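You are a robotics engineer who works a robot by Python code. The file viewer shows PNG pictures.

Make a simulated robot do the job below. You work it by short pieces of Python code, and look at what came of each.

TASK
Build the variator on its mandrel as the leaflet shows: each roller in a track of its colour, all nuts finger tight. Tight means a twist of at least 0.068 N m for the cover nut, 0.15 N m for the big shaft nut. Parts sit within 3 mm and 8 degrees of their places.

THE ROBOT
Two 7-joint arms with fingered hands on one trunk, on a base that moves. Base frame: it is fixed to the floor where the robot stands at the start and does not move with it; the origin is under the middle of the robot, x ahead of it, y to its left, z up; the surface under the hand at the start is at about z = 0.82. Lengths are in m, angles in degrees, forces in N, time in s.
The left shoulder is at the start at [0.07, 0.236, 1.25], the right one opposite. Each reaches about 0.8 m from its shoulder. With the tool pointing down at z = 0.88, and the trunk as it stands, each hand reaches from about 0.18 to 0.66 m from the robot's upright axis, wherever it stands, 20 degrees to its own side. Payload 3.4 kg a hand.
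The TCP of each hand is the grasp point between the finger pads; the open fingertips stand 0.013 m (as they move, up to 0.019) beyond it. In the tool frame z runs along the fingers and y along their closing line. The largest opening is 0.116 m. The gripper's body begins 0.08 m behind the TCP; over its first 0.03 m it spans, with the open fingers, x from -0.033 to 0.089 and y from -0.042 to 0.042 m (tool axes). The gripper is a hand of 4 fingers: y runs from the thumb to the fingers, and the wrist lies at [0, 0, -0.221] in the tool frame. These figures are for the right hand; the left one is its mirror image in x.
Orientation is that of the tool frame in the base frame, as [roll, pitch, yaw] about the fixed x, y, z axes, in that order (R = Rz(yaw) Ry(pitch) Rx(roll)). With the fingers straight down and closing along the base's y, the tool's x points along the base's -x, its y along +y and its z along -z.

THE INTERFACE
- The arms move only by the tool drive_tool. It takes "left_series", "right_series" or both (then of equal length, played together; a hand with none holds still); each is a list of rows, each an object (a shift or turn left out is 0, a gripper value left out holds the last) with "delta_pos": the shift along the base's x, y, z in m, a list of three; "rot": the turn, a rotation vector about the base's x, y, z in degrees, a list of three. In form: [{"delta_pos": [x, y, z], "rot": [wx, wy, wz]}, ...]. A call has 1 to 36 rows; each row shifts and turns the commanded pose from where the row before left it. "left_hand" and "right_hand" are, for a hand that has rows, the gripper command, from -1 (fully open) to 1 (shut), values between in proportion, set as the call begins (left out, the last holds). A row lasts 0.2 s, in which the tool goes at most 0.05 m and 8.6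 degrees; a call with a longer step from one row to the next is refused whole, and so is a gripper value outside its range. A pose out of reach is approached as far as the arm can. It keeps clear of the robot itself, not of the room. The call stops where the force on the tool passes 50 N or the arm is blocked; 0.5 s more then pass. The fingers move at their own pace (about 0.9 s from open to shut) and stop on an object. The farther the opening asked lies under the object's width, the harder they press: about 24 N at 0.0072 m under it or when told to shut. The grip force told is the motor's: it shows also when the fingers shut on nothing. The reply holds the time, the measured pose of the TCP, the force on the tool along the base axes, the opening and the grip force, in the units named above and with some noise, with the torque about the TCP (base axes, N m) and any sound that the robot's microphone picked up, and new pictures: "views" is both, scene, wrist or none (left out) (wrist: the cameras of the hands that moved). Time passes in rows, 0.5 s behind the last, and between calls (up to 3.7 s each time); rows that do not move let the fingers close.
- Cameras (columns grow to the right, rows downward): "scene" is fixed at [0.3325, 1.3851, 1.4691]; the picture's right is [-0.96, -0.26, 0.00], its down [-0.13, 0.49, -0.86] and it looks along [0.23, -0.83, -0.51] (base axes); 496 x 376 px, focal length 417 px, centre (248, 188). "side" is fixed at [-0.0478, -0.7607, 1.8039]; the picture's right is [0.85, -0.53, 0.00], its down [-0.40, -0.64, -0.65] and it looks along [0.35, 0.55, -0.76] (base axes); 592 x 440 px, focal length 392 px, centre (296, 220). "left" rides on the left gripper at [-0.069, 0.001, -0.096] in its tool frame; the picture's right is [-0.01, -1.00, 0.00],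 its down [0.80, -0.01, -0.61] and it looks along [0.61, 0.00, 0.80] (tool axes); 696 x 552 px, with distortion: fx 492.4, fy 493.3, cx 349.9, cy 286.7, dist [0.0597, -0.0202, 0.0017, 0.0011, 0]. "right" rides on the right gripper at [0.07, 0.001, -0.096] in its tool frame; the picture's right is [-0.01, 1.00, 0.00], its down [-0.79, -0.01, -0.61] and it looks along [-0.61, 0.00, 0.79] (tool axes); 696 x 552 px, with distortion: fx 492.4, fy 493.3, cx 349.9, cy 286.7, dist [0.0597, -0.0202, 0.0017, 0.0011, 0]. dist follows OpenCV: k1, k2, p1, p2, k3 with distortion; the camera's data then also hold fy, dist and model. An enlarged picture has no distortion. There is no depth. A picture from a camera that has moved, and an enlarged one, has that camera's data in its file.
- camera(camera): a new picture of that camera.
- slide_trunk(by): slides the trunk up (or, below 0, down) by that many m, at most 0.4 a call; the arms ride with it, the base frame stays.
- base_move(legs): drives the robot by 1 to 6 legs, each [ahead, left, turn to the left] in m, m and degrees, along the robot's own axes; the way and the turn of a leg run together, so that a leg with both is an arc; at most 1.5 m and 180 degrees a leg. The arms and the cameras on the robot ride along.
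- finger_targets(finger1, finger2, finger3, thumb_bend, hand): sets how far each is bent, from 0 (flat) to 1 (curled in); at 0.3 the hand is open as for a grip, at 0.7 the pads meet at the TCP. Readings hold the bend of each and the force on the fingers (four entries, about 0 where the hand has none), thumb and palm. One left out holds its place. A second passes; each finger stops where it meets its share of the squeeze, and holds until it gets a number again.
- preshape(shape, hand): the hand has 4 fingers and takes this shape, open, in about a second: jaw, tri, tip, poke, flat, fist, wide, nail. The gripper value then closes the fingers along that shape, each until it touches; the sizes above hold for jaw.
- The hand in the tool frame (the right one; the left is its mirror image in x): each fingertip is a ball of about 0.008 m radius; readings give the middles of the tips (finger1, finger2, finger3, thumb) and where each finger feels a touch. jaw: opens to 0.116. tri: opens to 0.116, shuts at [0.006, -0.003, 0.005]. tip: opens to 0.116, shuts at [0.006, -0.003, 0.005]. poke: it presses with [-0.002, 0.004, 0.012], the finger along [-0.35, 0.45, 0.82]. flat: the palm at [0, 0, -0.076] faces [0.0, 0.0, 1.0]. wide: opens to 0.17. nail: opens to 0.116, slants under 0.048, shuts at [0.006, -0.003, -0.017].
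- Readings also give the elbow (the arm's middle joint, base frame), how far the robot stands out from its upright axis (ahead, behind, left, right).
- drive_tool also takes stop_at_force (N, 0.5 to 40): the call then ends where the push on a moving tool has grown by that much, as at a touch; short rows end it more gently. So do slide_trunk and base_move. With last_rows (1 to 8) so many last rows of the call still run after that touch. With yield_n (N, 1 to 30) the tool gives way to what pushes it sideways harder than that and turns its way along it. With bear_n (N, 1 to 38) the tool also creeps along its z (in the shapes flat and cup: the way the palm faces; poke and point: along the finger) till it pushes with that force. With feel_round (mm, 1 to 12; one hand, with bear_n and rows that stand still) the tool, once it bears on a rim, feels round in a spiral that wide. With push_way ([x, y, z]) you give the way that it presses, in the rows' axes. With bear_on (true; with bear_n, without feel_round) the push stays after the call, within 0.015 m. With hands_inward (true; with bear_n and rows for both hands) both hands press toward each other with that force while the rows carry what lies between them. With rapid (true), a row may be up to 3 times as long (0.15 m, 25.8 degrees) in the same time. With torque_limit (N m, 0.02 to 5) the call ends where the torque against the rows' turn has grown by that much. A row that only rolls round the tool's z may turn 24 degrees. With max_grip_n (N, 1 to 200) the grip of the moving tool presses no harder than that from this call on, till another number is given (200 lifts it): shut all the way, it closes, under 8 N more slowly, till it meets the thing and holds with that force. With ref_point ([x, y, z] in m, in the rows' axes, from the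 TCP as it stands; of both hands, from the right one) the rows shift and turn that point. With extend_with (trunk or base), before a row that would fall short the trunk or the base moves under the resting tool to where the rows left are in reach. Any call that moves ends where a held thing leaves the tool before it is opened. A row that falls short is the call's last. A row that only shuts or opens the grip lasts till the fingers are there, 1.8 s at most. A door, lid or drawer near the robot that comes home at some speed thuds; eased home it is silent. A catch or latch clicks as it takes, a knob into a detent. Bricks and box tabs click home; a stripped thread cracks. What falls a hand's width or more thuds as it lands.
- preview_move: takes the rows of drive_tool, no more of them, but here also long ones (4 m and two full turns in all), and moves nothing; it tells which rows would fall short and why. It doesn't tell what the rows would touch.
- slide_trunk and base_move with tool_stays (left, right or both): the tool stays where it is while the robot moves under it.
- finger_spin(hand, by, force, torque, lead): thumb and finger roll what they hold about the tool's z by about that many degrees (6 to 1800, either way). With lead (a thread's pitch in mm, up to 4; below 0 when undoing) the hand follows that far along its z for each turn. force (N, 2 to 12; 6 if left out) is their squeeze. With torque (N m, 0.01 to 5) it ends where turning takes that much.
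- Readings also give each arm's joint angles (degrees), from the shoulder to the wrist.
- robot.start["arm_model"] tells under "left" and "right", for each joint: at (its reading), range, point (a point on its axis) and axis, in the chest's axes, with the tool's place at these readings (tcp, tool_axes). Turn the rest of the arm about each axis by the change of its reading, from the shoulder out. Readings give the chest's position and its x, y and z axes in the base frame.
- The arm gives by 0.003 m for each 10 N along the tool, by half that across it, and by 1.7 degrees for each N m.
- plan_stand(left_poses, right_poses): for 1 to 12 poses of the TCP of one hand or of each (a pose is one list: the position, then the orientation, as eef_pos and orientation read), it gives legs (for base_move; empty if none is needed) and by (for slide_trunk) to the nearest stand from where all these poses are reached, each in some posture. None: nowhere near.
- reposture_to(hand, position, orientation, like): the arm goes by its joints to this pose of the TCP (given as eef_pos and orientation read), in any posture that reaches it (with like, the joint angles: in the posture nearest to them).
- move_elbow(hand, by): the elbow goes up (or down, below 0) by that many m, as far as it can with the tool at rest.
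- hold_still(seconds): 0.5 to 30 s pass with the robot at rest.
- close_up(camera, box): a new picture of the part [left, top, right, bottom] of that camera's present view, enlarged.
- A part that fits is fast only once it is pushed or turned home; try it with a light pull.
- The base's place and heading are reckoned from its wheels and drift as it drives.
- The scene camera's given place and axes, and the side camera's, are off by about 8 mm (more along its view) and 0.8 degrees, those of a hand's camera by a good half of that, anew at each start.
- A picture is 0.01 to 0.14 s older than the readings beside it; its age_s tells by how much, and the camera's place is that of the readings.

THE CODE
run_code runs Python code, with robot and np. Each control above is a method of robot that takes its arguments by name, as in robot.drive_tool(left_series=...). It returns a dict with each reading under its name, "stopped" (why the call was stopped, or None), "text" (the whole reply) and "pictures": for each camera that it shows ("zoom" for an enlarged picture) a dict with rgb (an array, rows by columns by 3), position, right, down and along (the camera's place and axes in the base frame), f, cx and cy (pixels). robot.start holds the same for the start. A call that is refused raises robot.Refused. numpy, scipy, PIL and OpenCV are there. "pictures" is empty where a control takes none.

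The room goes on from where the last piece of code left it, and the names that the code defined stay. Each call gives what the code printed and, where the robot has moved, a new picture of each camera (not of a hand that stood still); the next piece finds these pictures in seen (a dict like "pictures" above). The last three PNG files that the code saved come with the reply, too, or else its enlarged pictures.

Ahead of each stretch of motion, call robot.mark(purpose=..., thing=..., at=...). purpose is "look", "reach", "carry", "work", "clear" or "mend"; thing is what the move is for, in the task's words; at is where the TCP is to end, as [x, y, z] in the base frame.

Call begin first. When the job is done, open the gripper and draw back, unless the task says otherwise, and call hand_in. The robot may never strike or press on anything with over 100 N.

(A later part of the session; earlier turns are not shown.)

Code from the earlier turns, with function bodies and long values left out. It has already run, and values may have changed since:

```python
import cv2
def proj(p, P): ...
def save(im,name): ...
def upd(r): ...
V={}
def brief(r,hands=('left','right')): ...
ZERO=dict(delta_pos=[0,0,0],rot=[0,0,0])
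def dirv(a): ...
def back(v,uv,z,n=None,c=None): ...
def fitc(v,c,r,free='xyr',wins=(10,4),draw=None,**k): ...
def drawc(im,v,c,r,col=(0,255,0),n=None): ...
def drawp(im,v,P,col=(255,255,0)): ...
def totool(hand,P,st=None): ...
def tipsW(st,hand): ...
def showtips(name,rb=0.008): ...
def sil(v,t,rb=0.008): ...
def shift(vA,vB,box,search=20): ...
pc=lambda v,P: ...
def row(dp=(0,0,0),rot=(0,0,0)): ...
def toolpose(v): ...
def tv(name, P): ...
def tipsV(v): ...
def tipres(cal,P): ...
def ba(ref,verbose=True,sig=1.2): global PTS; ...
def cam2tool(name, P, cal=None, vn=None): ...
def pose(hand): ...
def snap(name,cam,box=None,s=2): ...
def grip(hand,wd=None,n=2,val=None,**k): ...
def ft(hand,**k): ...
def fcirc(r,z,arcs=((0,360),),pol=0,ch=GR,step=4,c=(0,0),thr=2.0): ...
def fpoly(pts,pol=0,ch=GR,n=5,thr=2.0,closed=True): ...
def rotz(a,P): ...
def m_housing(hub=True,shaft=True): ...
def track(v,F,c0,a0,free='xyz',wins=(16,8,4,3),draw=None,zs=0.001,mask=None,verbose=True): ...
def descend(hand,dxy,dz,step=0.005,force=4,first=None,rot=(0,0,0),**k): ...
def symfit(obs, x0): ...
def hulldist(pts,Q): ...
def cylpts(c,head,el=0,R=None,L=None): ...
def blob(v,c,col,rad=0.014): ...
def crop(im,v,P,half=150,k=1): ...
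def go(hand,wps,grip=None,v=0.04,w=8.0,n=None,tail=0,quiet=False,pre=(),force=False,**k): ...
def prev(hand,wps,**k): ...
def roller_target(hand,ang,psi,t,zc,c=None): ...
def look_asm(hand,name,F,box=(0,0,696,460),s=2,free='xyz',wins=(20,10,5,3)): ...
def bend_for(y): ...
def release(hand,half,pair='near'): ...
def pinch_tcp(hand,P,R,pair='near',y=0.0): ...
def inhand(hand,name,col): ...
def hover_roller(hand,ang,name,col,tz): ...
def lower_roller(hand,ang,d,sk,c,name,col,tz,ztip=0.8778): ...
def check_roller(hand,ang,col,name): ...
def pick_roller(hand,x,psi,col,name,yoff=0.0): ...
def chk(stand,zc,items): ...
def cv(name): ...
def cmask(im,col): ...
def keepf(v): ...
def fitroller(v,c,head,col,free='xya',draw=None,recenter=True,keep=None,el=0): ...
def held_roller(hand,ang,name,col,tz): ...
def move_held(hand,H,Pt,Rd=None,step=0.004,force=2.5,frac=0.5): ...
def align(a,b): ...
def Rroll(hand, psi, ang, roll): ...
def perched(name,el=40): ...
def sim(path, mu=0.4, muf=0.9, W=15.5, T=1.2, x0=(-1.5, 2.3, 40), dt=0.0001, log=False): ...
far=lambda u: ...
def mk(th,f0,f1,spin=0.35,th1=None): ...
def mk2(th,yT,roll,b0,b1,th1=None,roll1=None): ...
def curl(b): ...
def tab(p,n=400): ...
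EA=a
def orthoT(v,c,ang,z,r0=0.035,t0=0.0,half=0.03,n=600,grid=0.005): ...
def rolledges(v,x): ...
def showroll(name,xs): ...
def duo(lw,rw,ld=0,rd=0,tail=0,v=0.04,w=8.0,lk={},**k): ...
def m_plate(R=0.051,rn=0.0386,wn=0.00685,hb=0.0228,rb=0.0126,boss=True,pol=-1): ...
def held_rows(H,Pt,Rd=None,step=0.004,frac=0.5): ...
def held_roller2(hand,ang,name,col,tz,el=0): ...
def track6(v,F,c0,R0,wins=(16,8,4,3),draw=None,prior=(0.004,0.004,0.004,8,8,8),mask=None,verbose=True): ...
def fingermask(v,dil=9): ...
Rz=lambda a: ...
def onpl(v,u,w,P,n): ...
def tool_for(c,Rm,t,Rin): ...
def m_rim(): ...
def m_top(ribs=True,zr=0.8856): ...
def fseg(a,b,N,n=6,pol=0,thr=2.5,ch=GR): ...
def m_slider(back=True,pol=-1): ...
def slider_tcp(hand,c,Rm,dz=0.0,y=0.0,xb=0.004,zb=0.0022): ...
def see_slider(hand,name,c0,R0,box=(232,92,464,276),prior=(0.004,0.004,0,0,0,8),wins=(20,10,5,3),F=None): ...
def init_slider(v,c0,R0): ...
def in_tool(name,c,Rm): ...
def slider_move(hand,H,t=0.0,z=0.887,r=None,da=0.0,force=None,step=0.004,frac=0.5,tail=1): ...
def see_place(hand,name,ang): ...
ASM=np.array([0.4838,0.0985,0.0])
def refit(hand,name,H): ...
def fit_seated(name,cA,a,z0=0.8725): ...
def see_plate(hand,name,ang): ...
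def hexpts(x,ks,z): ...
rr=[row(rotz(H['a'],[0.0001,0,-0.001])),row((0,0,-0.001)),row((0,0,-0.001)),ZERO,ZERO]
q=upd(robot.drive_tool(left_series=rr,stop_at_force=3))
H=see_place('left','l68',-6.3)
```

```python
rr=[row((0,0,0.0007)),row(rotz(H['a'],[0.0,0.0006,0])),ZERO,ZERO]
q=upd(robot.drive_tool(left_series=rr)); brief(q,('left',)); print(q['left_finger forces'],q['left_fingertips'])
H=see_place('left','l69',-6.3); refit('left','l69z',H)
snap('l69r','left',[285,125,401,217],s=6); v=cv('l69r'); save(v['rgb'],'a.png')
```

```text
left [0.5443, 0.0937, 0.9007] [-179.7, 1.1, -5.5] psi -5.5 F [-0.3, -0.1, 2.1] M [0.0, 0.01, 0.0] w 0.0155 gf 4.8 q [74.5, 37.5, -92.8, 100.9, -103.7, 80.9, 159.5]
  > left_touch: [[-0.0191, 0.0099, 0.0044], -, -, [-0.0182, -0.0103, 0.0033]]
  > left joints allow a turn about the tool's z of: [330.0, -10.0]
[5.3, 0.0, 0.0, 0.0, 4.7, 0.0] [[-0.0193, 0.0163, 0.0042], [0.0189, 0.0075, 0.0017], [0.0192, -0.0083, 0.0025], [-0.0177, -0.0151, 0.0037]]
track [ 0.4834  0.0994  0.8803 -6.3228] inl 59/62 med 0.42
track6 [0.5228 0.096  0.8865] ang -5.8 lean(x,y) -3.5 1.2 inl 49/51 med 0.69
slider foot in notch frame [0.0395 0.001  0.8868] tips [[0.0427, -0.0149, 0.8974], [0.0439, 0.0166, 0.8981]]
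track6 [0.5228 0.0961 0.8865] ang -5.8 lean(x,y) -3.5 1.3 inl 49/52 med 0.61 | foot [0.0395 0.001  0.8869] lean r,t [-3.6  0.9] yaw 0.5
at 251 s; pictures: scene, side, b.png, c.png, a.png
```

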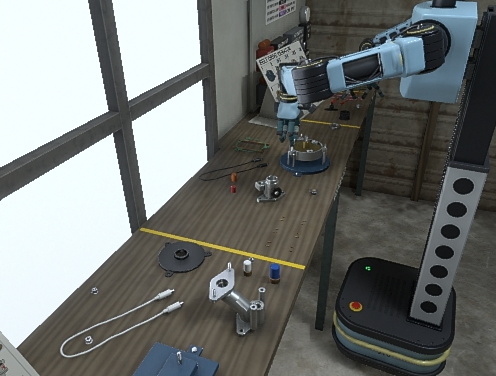

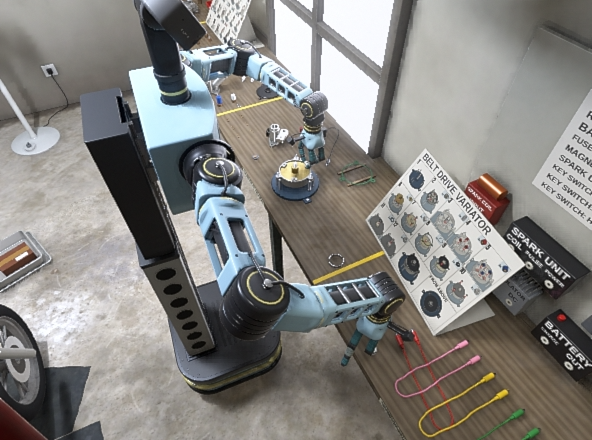

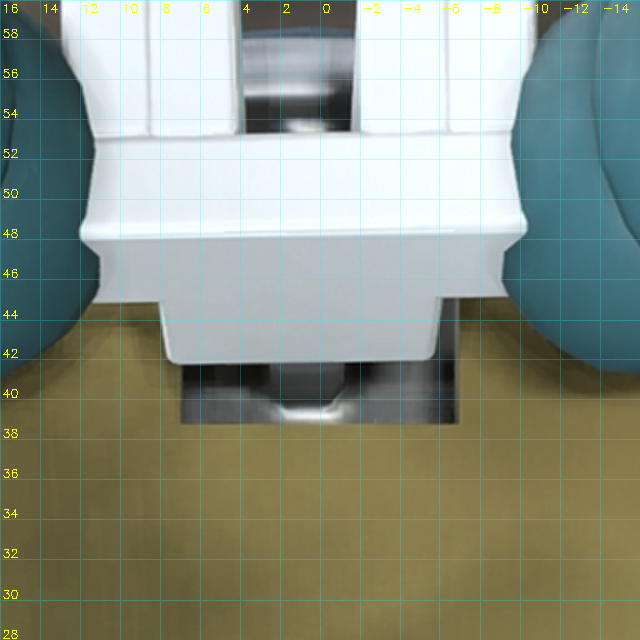

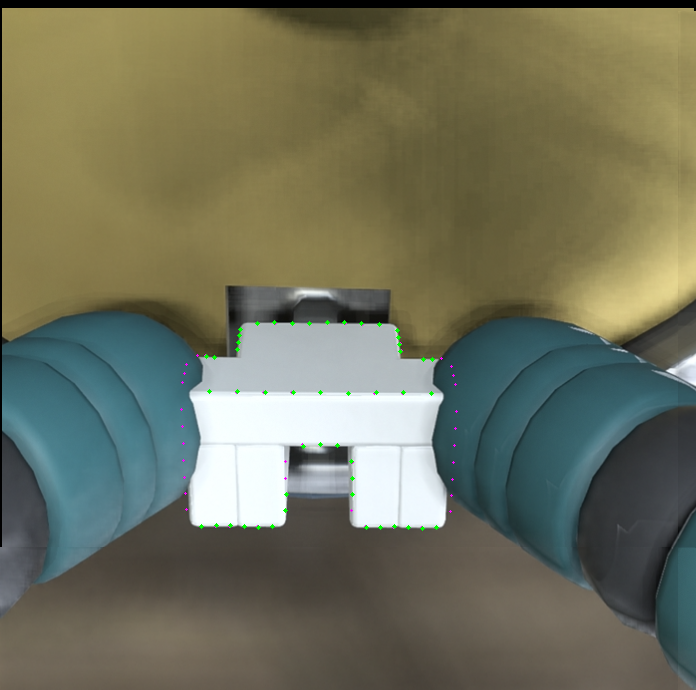

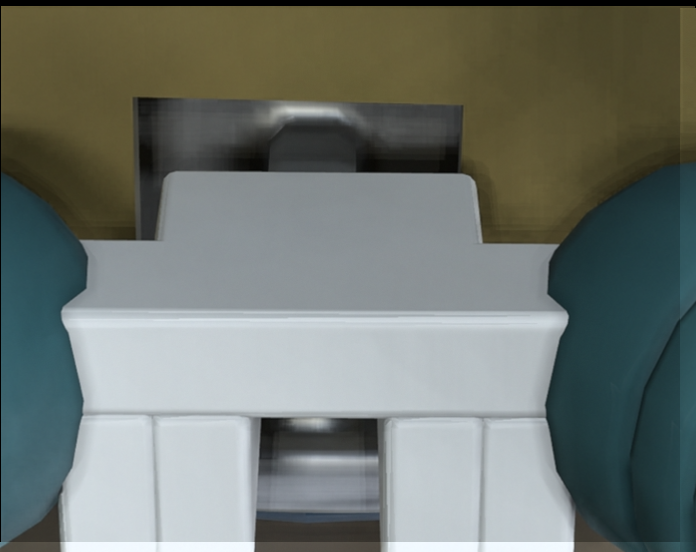

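```python
Pq=H['P']+[0.005,0,0]
ims=[]
for cam in ('scene','side'):
    b=robot.camera(camera=cam)['pictures'][cam]; u=proj(b,Pq[None])[0]; print(cam,u)
    snap(cam+'69',cam,[int(u[0])-25,int(u[1])-22,int(u[0])+25,int(u[1])+22],s=6); ims.append(cv2.resize(V[cam+'69']['rgb'],None,fx=2.5,fy=2.5,interpolation=cv2.INTER_CUBIC))
save(np.hstack(ims),'a.png')
print([(k,V[k]['cam'],V[k]['rgb'].shape[:2]) for k in V if V[k].get('stand')==2])
```

```text
scene [292.1697 141.895 ]
side [304.5718 167.1946]
[('r10', 'right', (828, 1392)), ('l24', 'left', (828, 1392)), ('r11', 'right', (552, 696)), ('r11w', 'right', (920, 1392)), ('bignutz', 'right', (552, 696)), ('r12', 'right', (552, 696)), ('r13', 'right', (920, 1392)), ('r13z', 'right', (552, 696)), ('r14', 'right', (920, 1392)), ('r14z', 'right', (552, 696)), ('r15', 'right', (920, 1392)), ('r15z', 'right', (552, 696)), ('r16', 'right', (920, 1392)), ('r16z', 'right', (552, 696)), ('r17', 'right', (920, 1392)), ('r17z', 'right', (552, 696)), ('r18', 'right', (920, 1392)), ('r18z', 'right', (552, 696)), ('r19', 'right', (920, 1392)), ('r19z', 'right', (552, 696)), ('r20', 'right', (920, 1392)), ('r20z', 'right', (552, 696)), ('r21', 'right', (920, 1392)), ('r21z', 'right', (552, 696)), ('r22', 'right', (920, 1392)), ('r22z', 'right', (552, 696)), ('r23', 'right', (920, 1392)), ('r23z', 'right', (552, 696)), ('r24', 'right', (920, 1392)), ('r24z', 'right', (552, 696)), ('r25', 'right', (920, 1392)), ('r25z', 'right', (552, 696)), ('r26', 'right', (920, 1392)), ('r26z', 'right', (552, 696)), ('r3rel', 'right', (920, 1392)), ('r3relz', 'right', (552, 696)), ('r27', 'right', (920, 1392)), ('r27z', 'right', (552, 696)), ('r28', 'right', (920, 1392)), ('r28z', 'right', (552, 696)), ('r29', 'right', (920, 1392)), ('r29z', 'right', (552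, 696)), ('r30', 'right', (920, 1392)), ('r30z', 'right', (552, 696)), ('r30zz', 'right', (600, 756)), ('r31', 'right', (920, 1392)), ('r31z', 'right', (552, 696)), ('r32', 'right', (920, 1392)), ('r32z', 'right', (552, 696)), ('r33', 'right', (920, 1392)), ('r33z', 'right', (552, 696)), ('r34', 'right', (920, 1392)), ('r34z', 'right', (552, 696)), ('r35', 'right', (920, 1392)), ('r35z', 'right', (552, 696)), ('r35zz', 'right', (696, 756)), ('r36', 'right', (920, 1392)), ('r36z', 'right', (552, 696)), ('r37', 'right', (920, 1392)), ('r37z', 'right', (552, 696)), ('sdL', 'side', (660, 720)), ('l25', 'left', (920, 1392)), ('l25z', 'left', (552, 696)), ('l26', 'left', (920, 1392)), ('l26z', 'left', (552, 696)), ('r38', 'right', (1104, 1392)), ('l27z', 'left', (552, 696)), ('r39', 'right', (552, 696)), ('r40', 'right', (552, 696)), ('l28', 'left', (828, 1392)), ('r41', 'right', (920, 1392)), ('r41z', 'right', (552, 696)), ('l29', 'left', (828, 1392)), ('r42', 'right', (920, 1392)), ('r42z', 'right', (552, 696)), ('r43', 'right', (920, 1392)), ('r43z', 'right', (552, 696)), ('r44', 'right', (920, 1392)), ('r44z', 'right', (552, 696)), ('r45', 'right', (920, 1392)), ('r45z', 'right', (552, 696)), ('r46z', 'right', (552, 696)), ('r47', 'right', (1104, 1392)), ('bignut2', 'right', (552, 696)), ('sdA', 'side', (300, 360)), ('scA', 'scene', (300, 360)), ('r48', 'right', (552, 696)), ('r49', 'right', (552, 696)), ('l30', 'left', (828, 1392)), ('r50', 'right', (920, 1392)), ('r50z', 'right', (552, 696)), ('r51', 'right', (920, 1392)), ('r51z', 'right', (552, 696)), ('r52', 'right', (920, 1392)), ('r52z', 'right', (552, 696)), ('r53', 'right', (920, 1392)), ('r53z', 'right', (552, 696)), ('r54', 'right', (920, 1392)), ('r54z', 'right', (552, 696)), ('r55z', 'right', (552, 696)), ('l31',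 'left', (1104, 1392)), ('sd3z', 'side', (270, 312)), ('l32', 'left', (1104, 1392)), ('r56', 'right', (552, 696)), ('sdB', 'side', (420, 396)), ('scB', 'scene', (420, 396)), ('l33', 'left', (1104, 1392)), ('scC', 'scene', (600, 660)), ('sdC', 'side', (420, 540)), ('r57', 'right', (552, 696)), ('l34', 'left', (552, 696)), ('r58', 'right', (552, 696)), ('l35', 'left', (552, 696)), ('r59', 'right', (552, 696)), ('l36', 'left', (552, 696)), ('r60', 'right', (920, 1392)), ('l37', 'left', (552, 696)), ('l38', 'left', (920, 1392)), ('l38z', 'left', (690, 696)), ('l39', 'left', (920, 1392)), ('l39z', 'left', (690, 696)), ('l40', 'left', (920, 1392)), ('l40z', 'left', (690, 696)), ('l41', 'left', (920, 1392)), ('l41z', 'left', (690, 696)), ('l42', 'left', (920, 1392)), ('l42z', 'left', (690, 696)), ('l43', 'left', (920, 1392)), ('l43z', 'left', (690, 696)), ('l44z', 'left', (690, 696)), ('r61', 'right', (920, 1392)), ('r61z', 'right', (690, 696)), ('l45', 'left', (552, 696)), ('r62', 'right', (920, 1392)), ('r62z', 'right', (690, 696)), ('l46', 'left', (552, 696)), ('r63', 'right', (920, 1392)), ('r63z', 'right', (690, 696)), ('r64', 'right', (920, 1392)), ('r64z', 'right', (690, 696)), ('tmp', 'scene', (40, 40)), ('r65', 'right', (920, 1392)), ('r65z', 'right', (690, 696)), ('r66', 'right', (920, 1392)), ('r66z', 'right', (690, 696)), ('r67', 'right', (920, 1392)), ('r67z', 'right', (690, 696)), ('r68', 'right', (920, 1392)), ('r68z', 'right', (690, 696)), ('r69', 'right', (920, 1392)), ('r69z', 'right', (690, 696)), ('r70', 'right', (920, 1392)), ('r70z', 'right', (690, 696)), ('r60z', 'right', (690, 696)), ('l63', 'left', (552, 696)), ('l64', 'left', (552, 696)), ('l65', 'left', (920, 1392)), ('l65z', 'left', (690, 696)), ('l65r', 'left', (552, 696)), ('l65g', 'left', (690, 900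)), ('l66', 'left', (920, 1392)), ('l66z', 'left', (690, 696)), ('l67', 'left', (920, 1392)), ('l67z', 'left', (690, 696)), ('l68', 'left', (920, 1392)), ('l68z', 'left', (690, 696)), ('l69', 'left', (920, 1392)), ('l69z', 'left', (690, 696)), ('l69r', 'left', (552, 696)), ('scene69', 'scene', (264, 300)), ('side69', 'side', (264, 300))]
at 251 s; pictures: a.png
```

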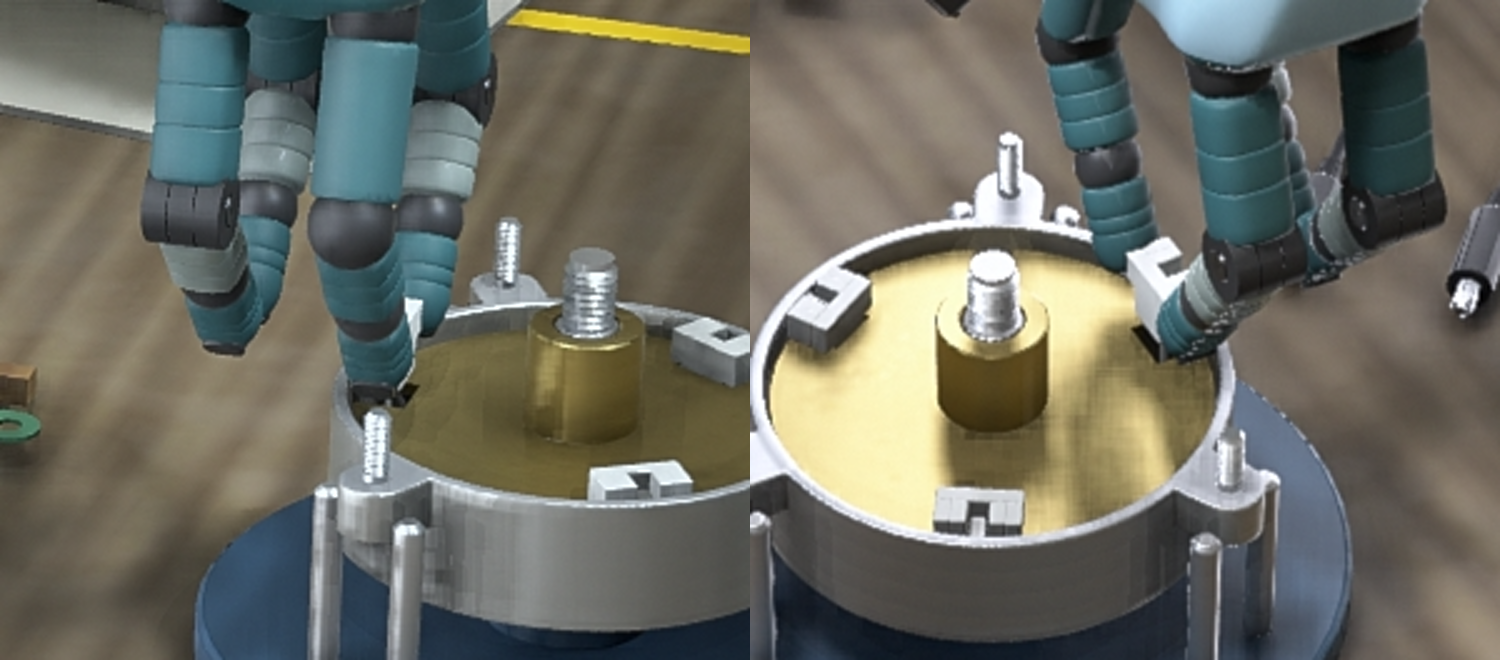

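```python
out=[]
for nm in ['r10','r11w','r13','r20','r27','r33','r41','r45','r50','r54','l25','l26','l30','l31','l32','l33']:
    v=cv(nm)
    for an in (-5.6,114.4,234.4):
        P=ASM+0.048*dirv(an)+[0,0,0.884]; d=P-v['position']
        if d@v['along']<0.03 or np.linalg.norm(d)>0.26: continue
        u=proj(v,P[None])[0]; Hh_,W_=v['rgb'].shape[:2]
        if 80<u[0]<W_-80 and 80<u[1]<Hh_-80:
            cr=v['rgb'][int(u[1])-80:int(u[1])+80,int(u[0])-80:int(u[0])+80]
            if fingermask(v,1)[int(u[1])-20:int(u[1])+20,int(u[0])-20:int(u[0])+20].mean()>0.5: continue
            cr=cv2.resize(cr,None,fx=2,fy=2,interpolation=cv2.INTER_CUBIC); cv2.putText(cr,'%s %d'%(nm,an),(3,15),0,0.6,(255,255,0),1); out.append(cr)
print(len(out)); out=out[:18]
while len(out)%6: out.append(np.zeros_like(out[0]))
save(np.vstack([np.hstack(out[i:i+6]) for i in range(0,len(out),6)]),'a.png')
```

```text
33
at 251 s; pictures: a.png
```

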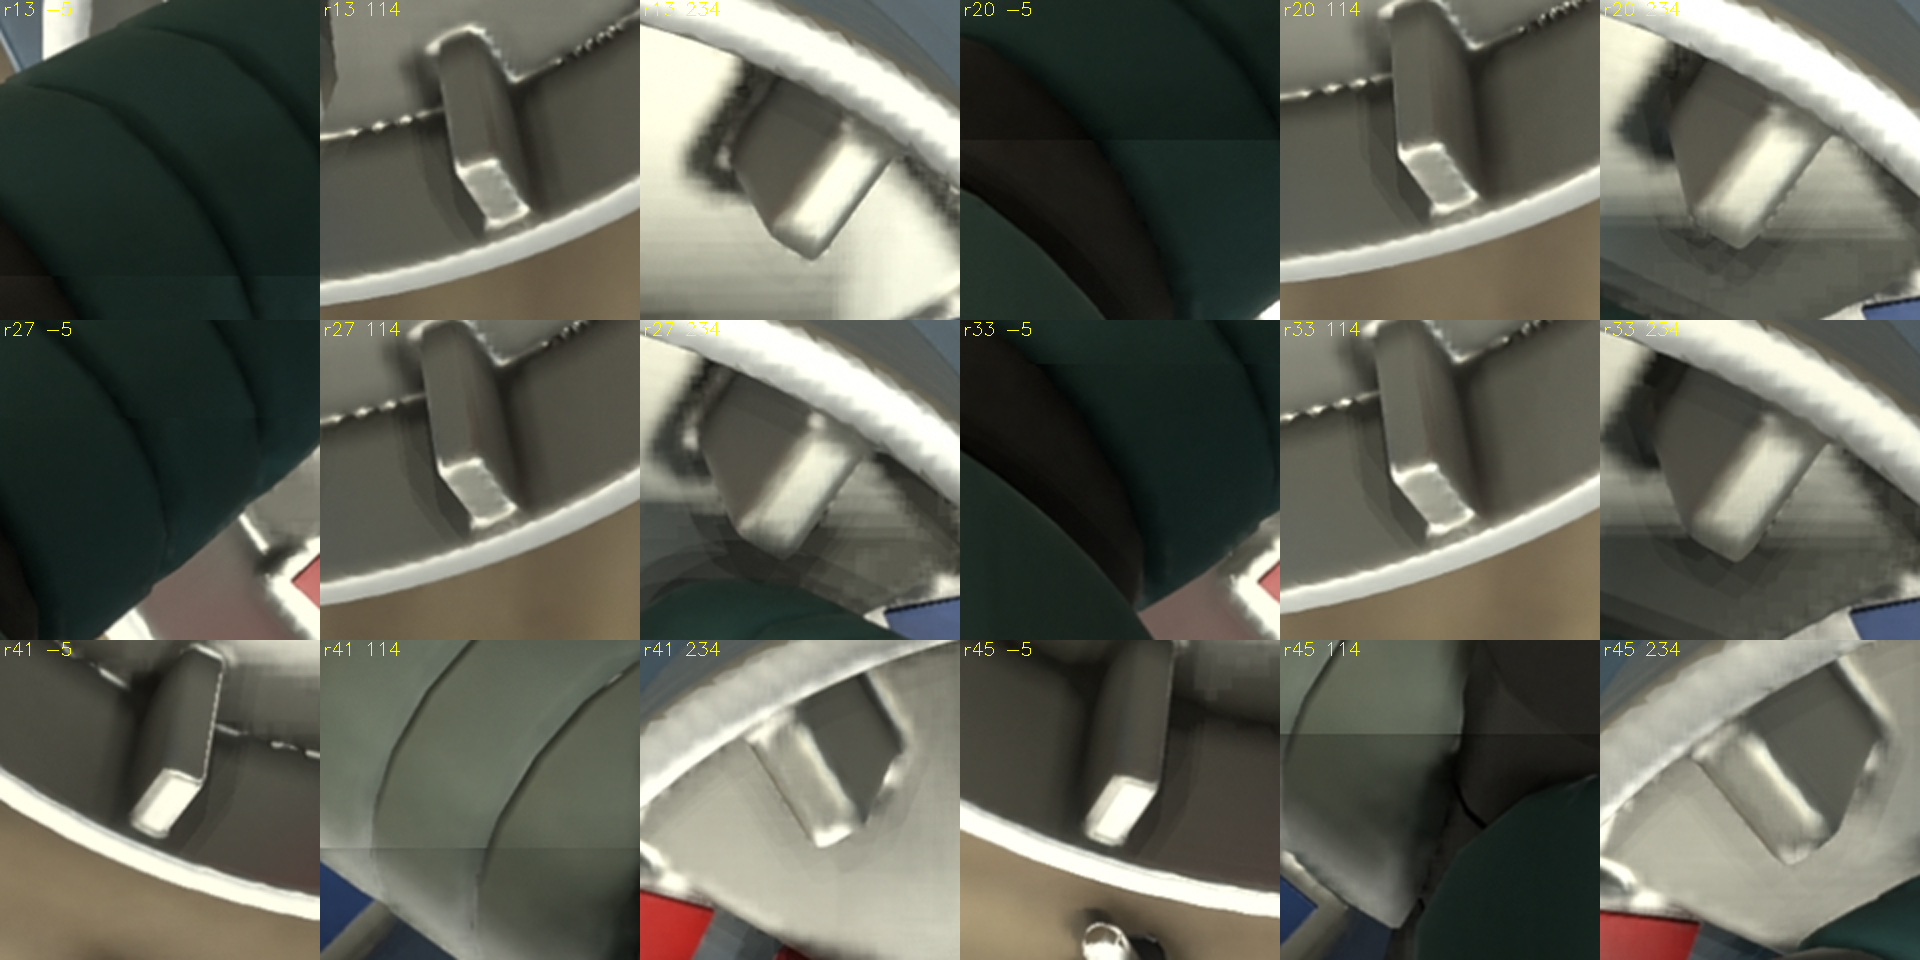

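```python
rows_=[]
for nm in ('r33','r41'):
    v=cv(nm); c,a=track(v,m_top(),ASM,EA,free='xyza',wins=(16,8,4,3),mask=fingermask(v,9),zs=0.0005)
    rows_.append(np.hstack([orthoT(v,c,an,0.8850,r0=0.049,half=0.009,n=450,grid=0.002) for an in ((a+60,a+180) if nm=='r33' else (a-60,a+180))]))
save(np.vstack(rows_),'a.png')
```

```text
track [ 0.4847  0.0994 -0.0001 54.1278] inl 63/75 med 0.29
track [ 0.4831  0.0987 -0.0002 54.3337] inl 64/80 med 0.37
at 251 s; pictures: a.png
```

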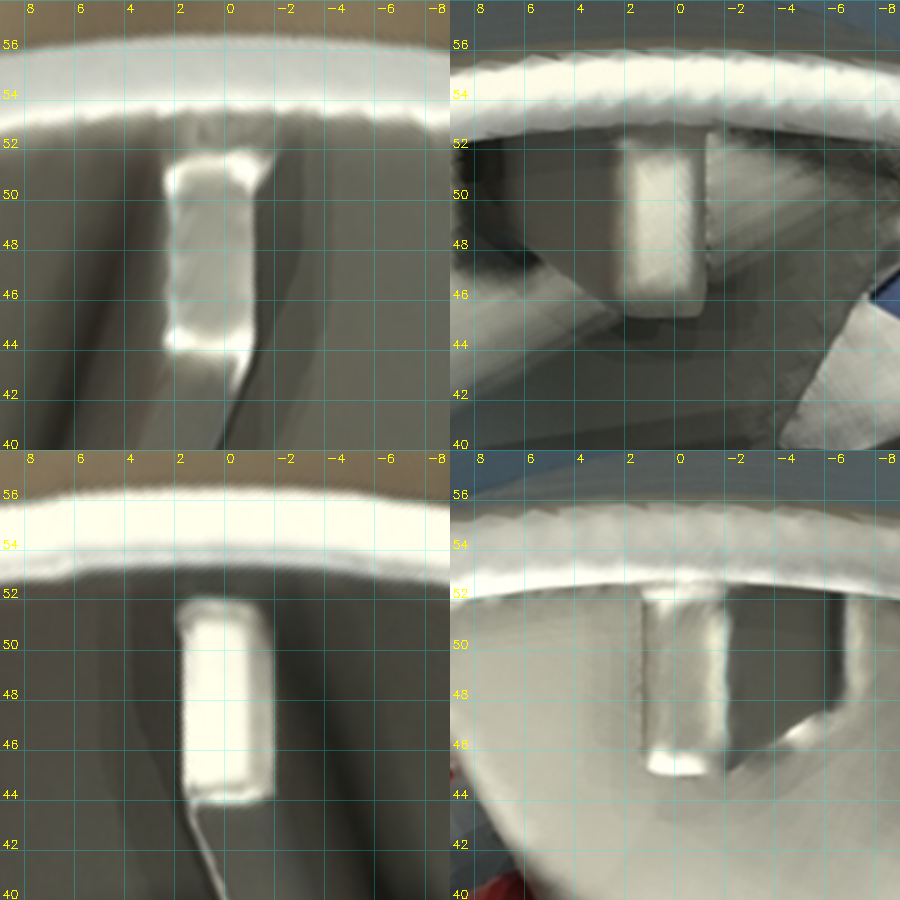

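```python
robot.mark(purpose='carry',thing='white slider 2',at=[0.5435,0.0935,0.897])
rr=[row((0,0,0.0012)),row(rotz(H['a'],[-0.0012,-0.0004,0])),ZERO,row((0,0,-0.0012)),row((0,0,-0.0012)),row((0,0,-0.0012)),ZERO]
q=upd(robot.drive_tool(left_series=rr,stop_at_force=5)); brief(q,('left',)); print(q['left_finger forces'],q['left_fingertips'])
H=see_place('left','l70',-6.3); refit('left','l70z',H)
```

```text
left [0.5443, 0.0938, 0.8984] [-179.8, 1.0, -5.5] psi -5.5 F [-0.6, -0.1, 0.9] M [0.05, 0.02, 0.04] w 0.0154 gf 5.0 q [74.2, 37.5, -93.0, 101.1, -104.2, 80.7, 159.8]
  > left_touch: [[-0.0186, 0.0101, 0.0046], -, -, [-0.0193, -0.0093, 0.004]]
  > left joints allow a turn about the tool's z of: [330.0, -10.0]
[4.7, 0.0, 0.0, 0.1, 4.6, 0.0] [[-0.0193, 0.0163, 0.0042], [0.0189, 0.0075, 0.0017], [0.0192, -0.0083, 0.0025], [-0.0174, -0.0164, 0.0039]]
track [ 0.4846  0.0988  0.8805 -6.3258] inl 51/52 med 0.37
track6 [0.522  0.0959 0.884 ] ang -5.5 lean(x,y) -3.3 0.4 inl 45/52 med 0.41
slider foot in notch frame [0.0375 0.0012 0.8841] tips [[0.041, -0.0149, 0.8949], [0.0424, 0.0178, 0.8954]]
track6 [0.5221 0.0958 0.8838] ang -5.7 lean(x,y) -3.2 0.8 inl 47/50 med 0.42 | foot [0.0375 0.0011 0.884 ] lean r,t [-3.3  0.5] yaw 0.6
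at 253 s; pictures: scene, side, a.png, b.png, c.png
```

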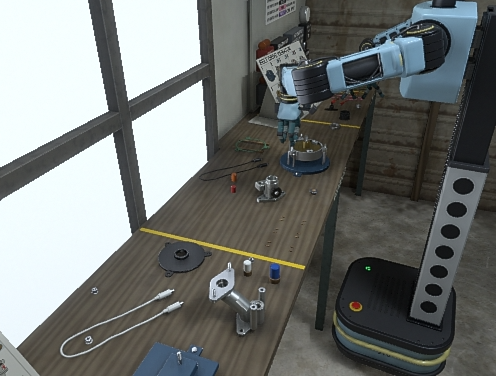

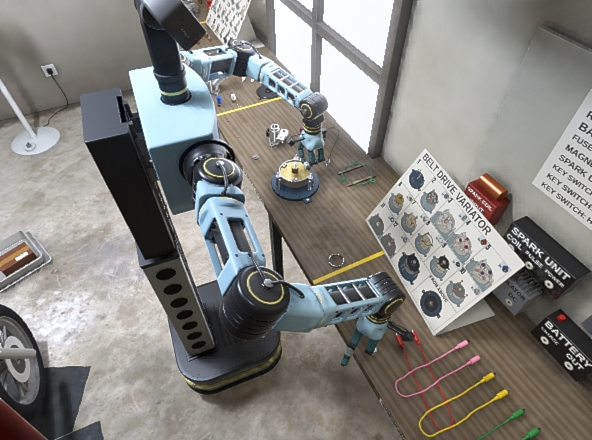

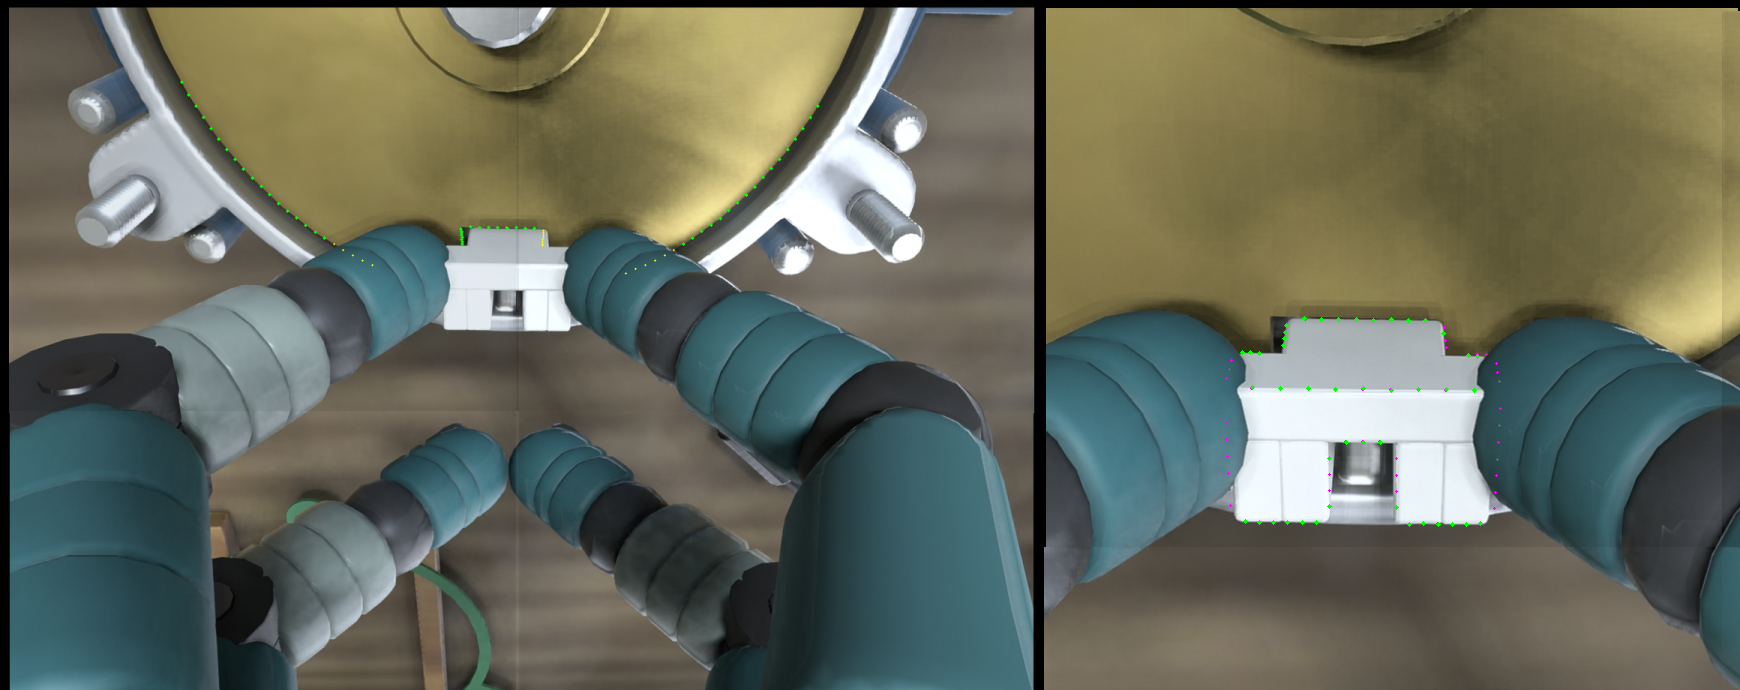

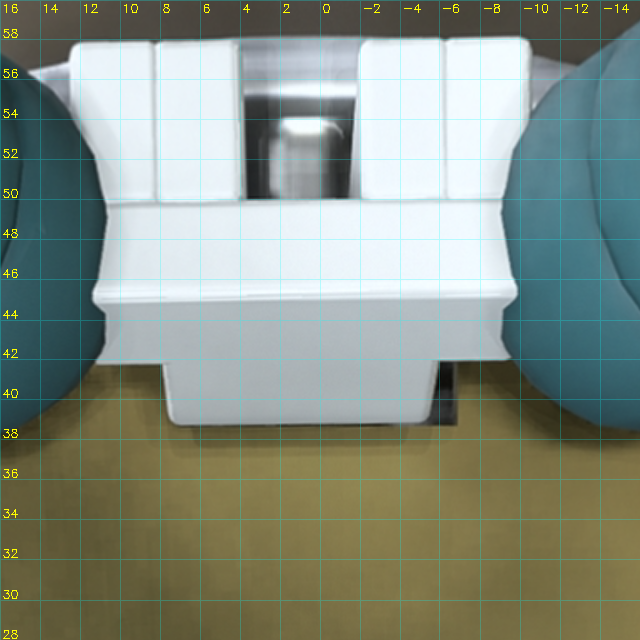

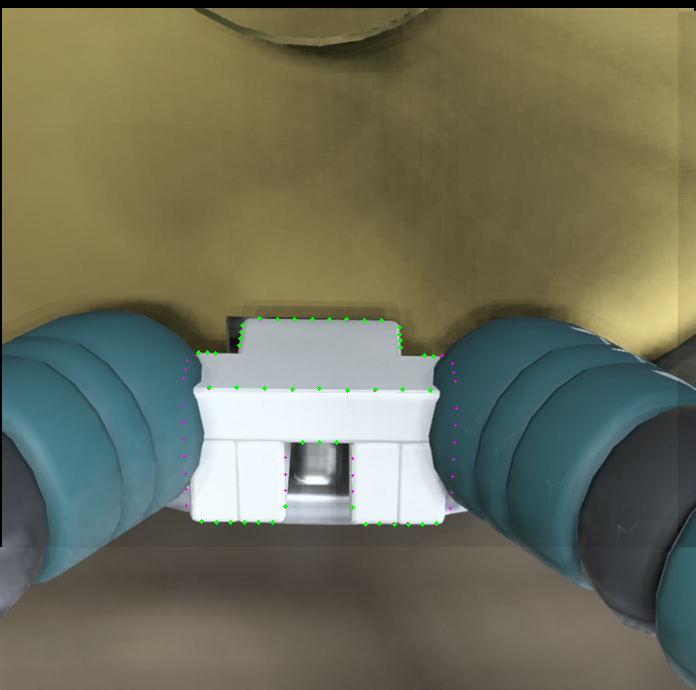

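```python
rr=[row(rotz(H['a'],[0.0011,-0.0009,-0.0005])),ZERO,ZERO]
q=upd(robot.drive_tool(left_series=rr,stop_at_force=4)); brief(q,('left',)); print(q['left_finger forces'],q['left_fingertips'])
H=see_place('left','l71',-6.3); refit('left','l71z',H)
```

```text
left [0.5445, 0.0927, 0.8975] [-179.8, 1.0, -5.6] psi -5.6 F [0.1, -0.3, -0.8] M [0.01, 0.01, 0.03] w 0.0154 gf 4.5 q [74.1, 37.2, -93.0, 100.7, -104.1, 80.7, 159.7]
  > left_touch: [[-0.0185, 0.0103, 0.0044], -, -, [-0.018, -0.0101, 0.0046]]
  > left joints allow a turn about the tool's z of: [330.0, -10.0]
[4.7, 0.1, 0.1, 0.0, 4.8, 0.1] [[-0.0193, 0.0163, 0.0042], [0.0189, 0.0075, 0.0017], [0.0192, -0.0083, 0.0025], [-0.0174, -0.0164, 0.0039]]
track [ 0.4839  0.0996  0.8805 -6.2639] inl 54/60 med 0.36
track6 [0.522  0.0955 0.8828] ang -5.7 lean(x,y) -1.4 0.1 inl 48/54 med 0.41
slider foot in notch frame [0.0383 0.0001 0.8829] tips [[0.0421, -0.016, 0.8939], [0.0436, 0.0167, 0.8944]]
track6 [0.5221 0.0955 0.8827] ang -5.7 lean(x,y) -1.4 0.2 inl 51/54 med 0.49 | foot [0.0384 0.0001 0.8829] lean r,t [-1.4  0.1] yaw 0.5
at 254 s; pictures: scene, side, a.png, b.png, c.png
```

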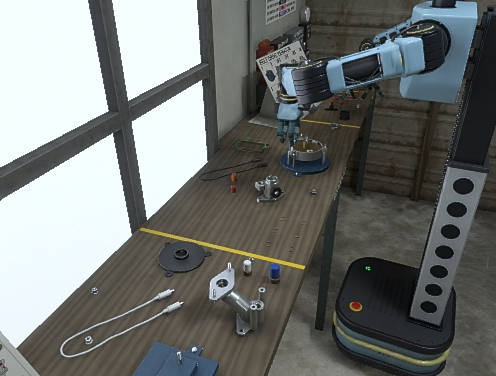

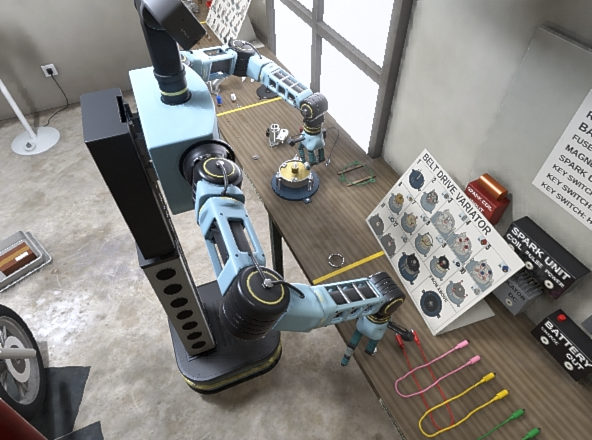

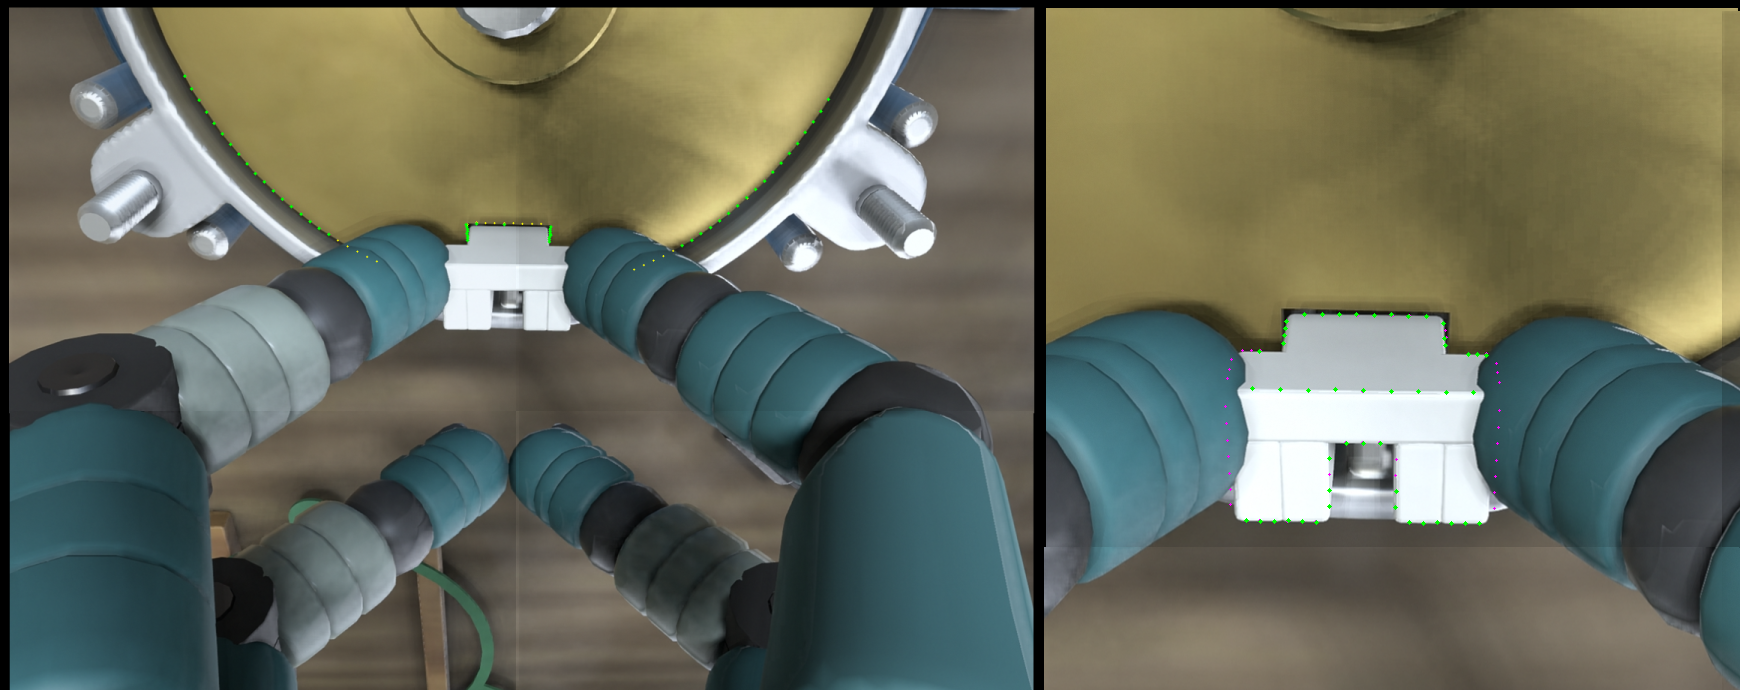

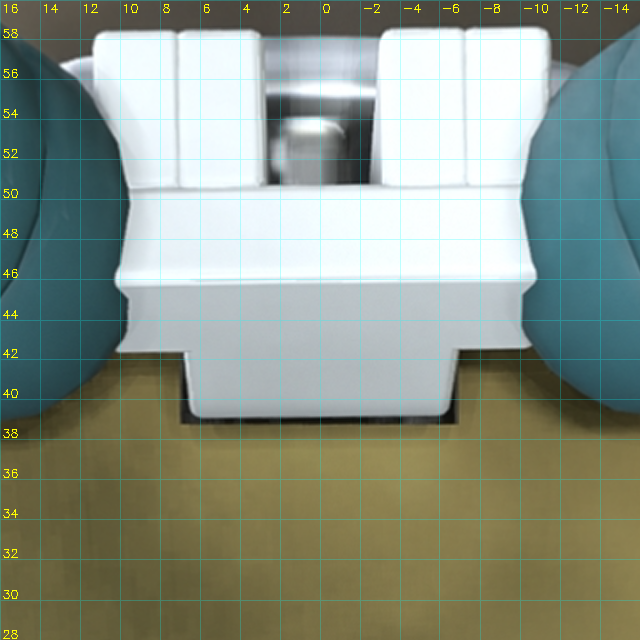

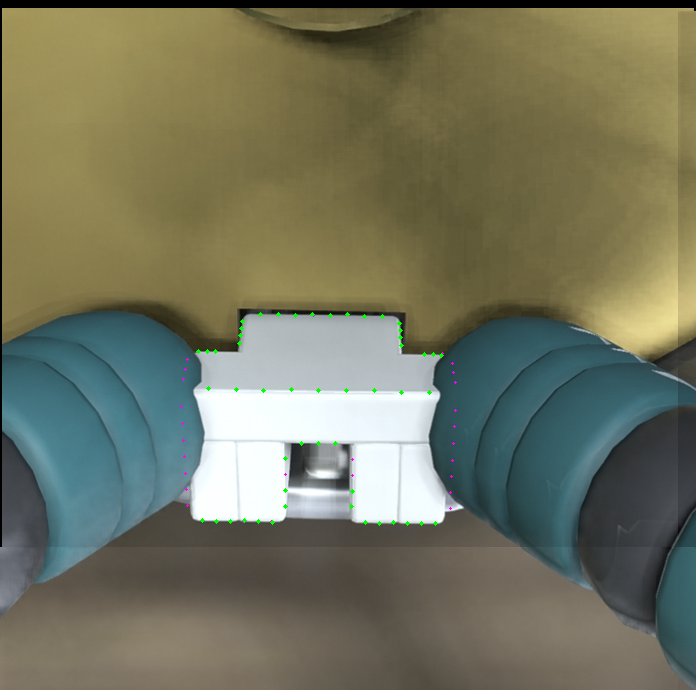

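```python
rr=[row(rotz(H['a'],[0.0002,0,-0.0008])),row((0,0,-0.001)),row((0,0,-0.001)),ZERO]
q=upd(robot.drive_tool(left_series=rr,stop_at_force=3)); brief(q,('left',)); print(q['left_finger forces'],q['left_fingertips'])
H=see_place('left','l72',-6.3); refit('left','l72z',H)
```

```text
left [0.5448, 0.0916, 0.8952] [-179.8, 1.0, -5.6] psi -5.6 F [-0.4, 0.7, 0.4] M [0.01, 0.02, -0.01] w 0.0155 gf 4.6 q [73.9, 37.0, -93.1, 100.4, -104.3, 80.5, 159.6]
  > left_touch: [[-0.0182, 0.0115, 0.0044], -, -, [-0.0178, -0.0104, 0.0036]]
  > left joints allow a turn about the tool's z of: [330.0, -10.0]
[5.2, 0.0, 0.0, 0.0, 5.0, 0.0] [[-0.0193, 0.0163, 0.0042], [0.0189, 0.0075, 0.0017], [0.0192, -0.0083, 0.0025], [-0.0174, -0.0164, 0.0039]]
track [ 0.4841  0.0983  0.8804 -6.2586] inl 57/60 med 0.40
track6 [0.5233 0.0941 0.8802] ang -5.6 lean(x,y) -4.4 -0.4 inl 45/50 med 0.26
slider foot in notch frame [0.0394 0.0001 0.8805] tips [[0.0423, -0.0162, 0.8918], [0.0438, 0.0165, 0.8923]]
track6 [0.5233 0.0941 0.8801] ang -5.6 lean(x,y) -4.4 -0.4 inl 49/52 med 0.32 | foot [0.0394 0.0001 0.8804] lean r,t [-4.3 -0.9] yaw 0.7
at 255 s; pictures: scene, side, a.png, b.png, c.png
```

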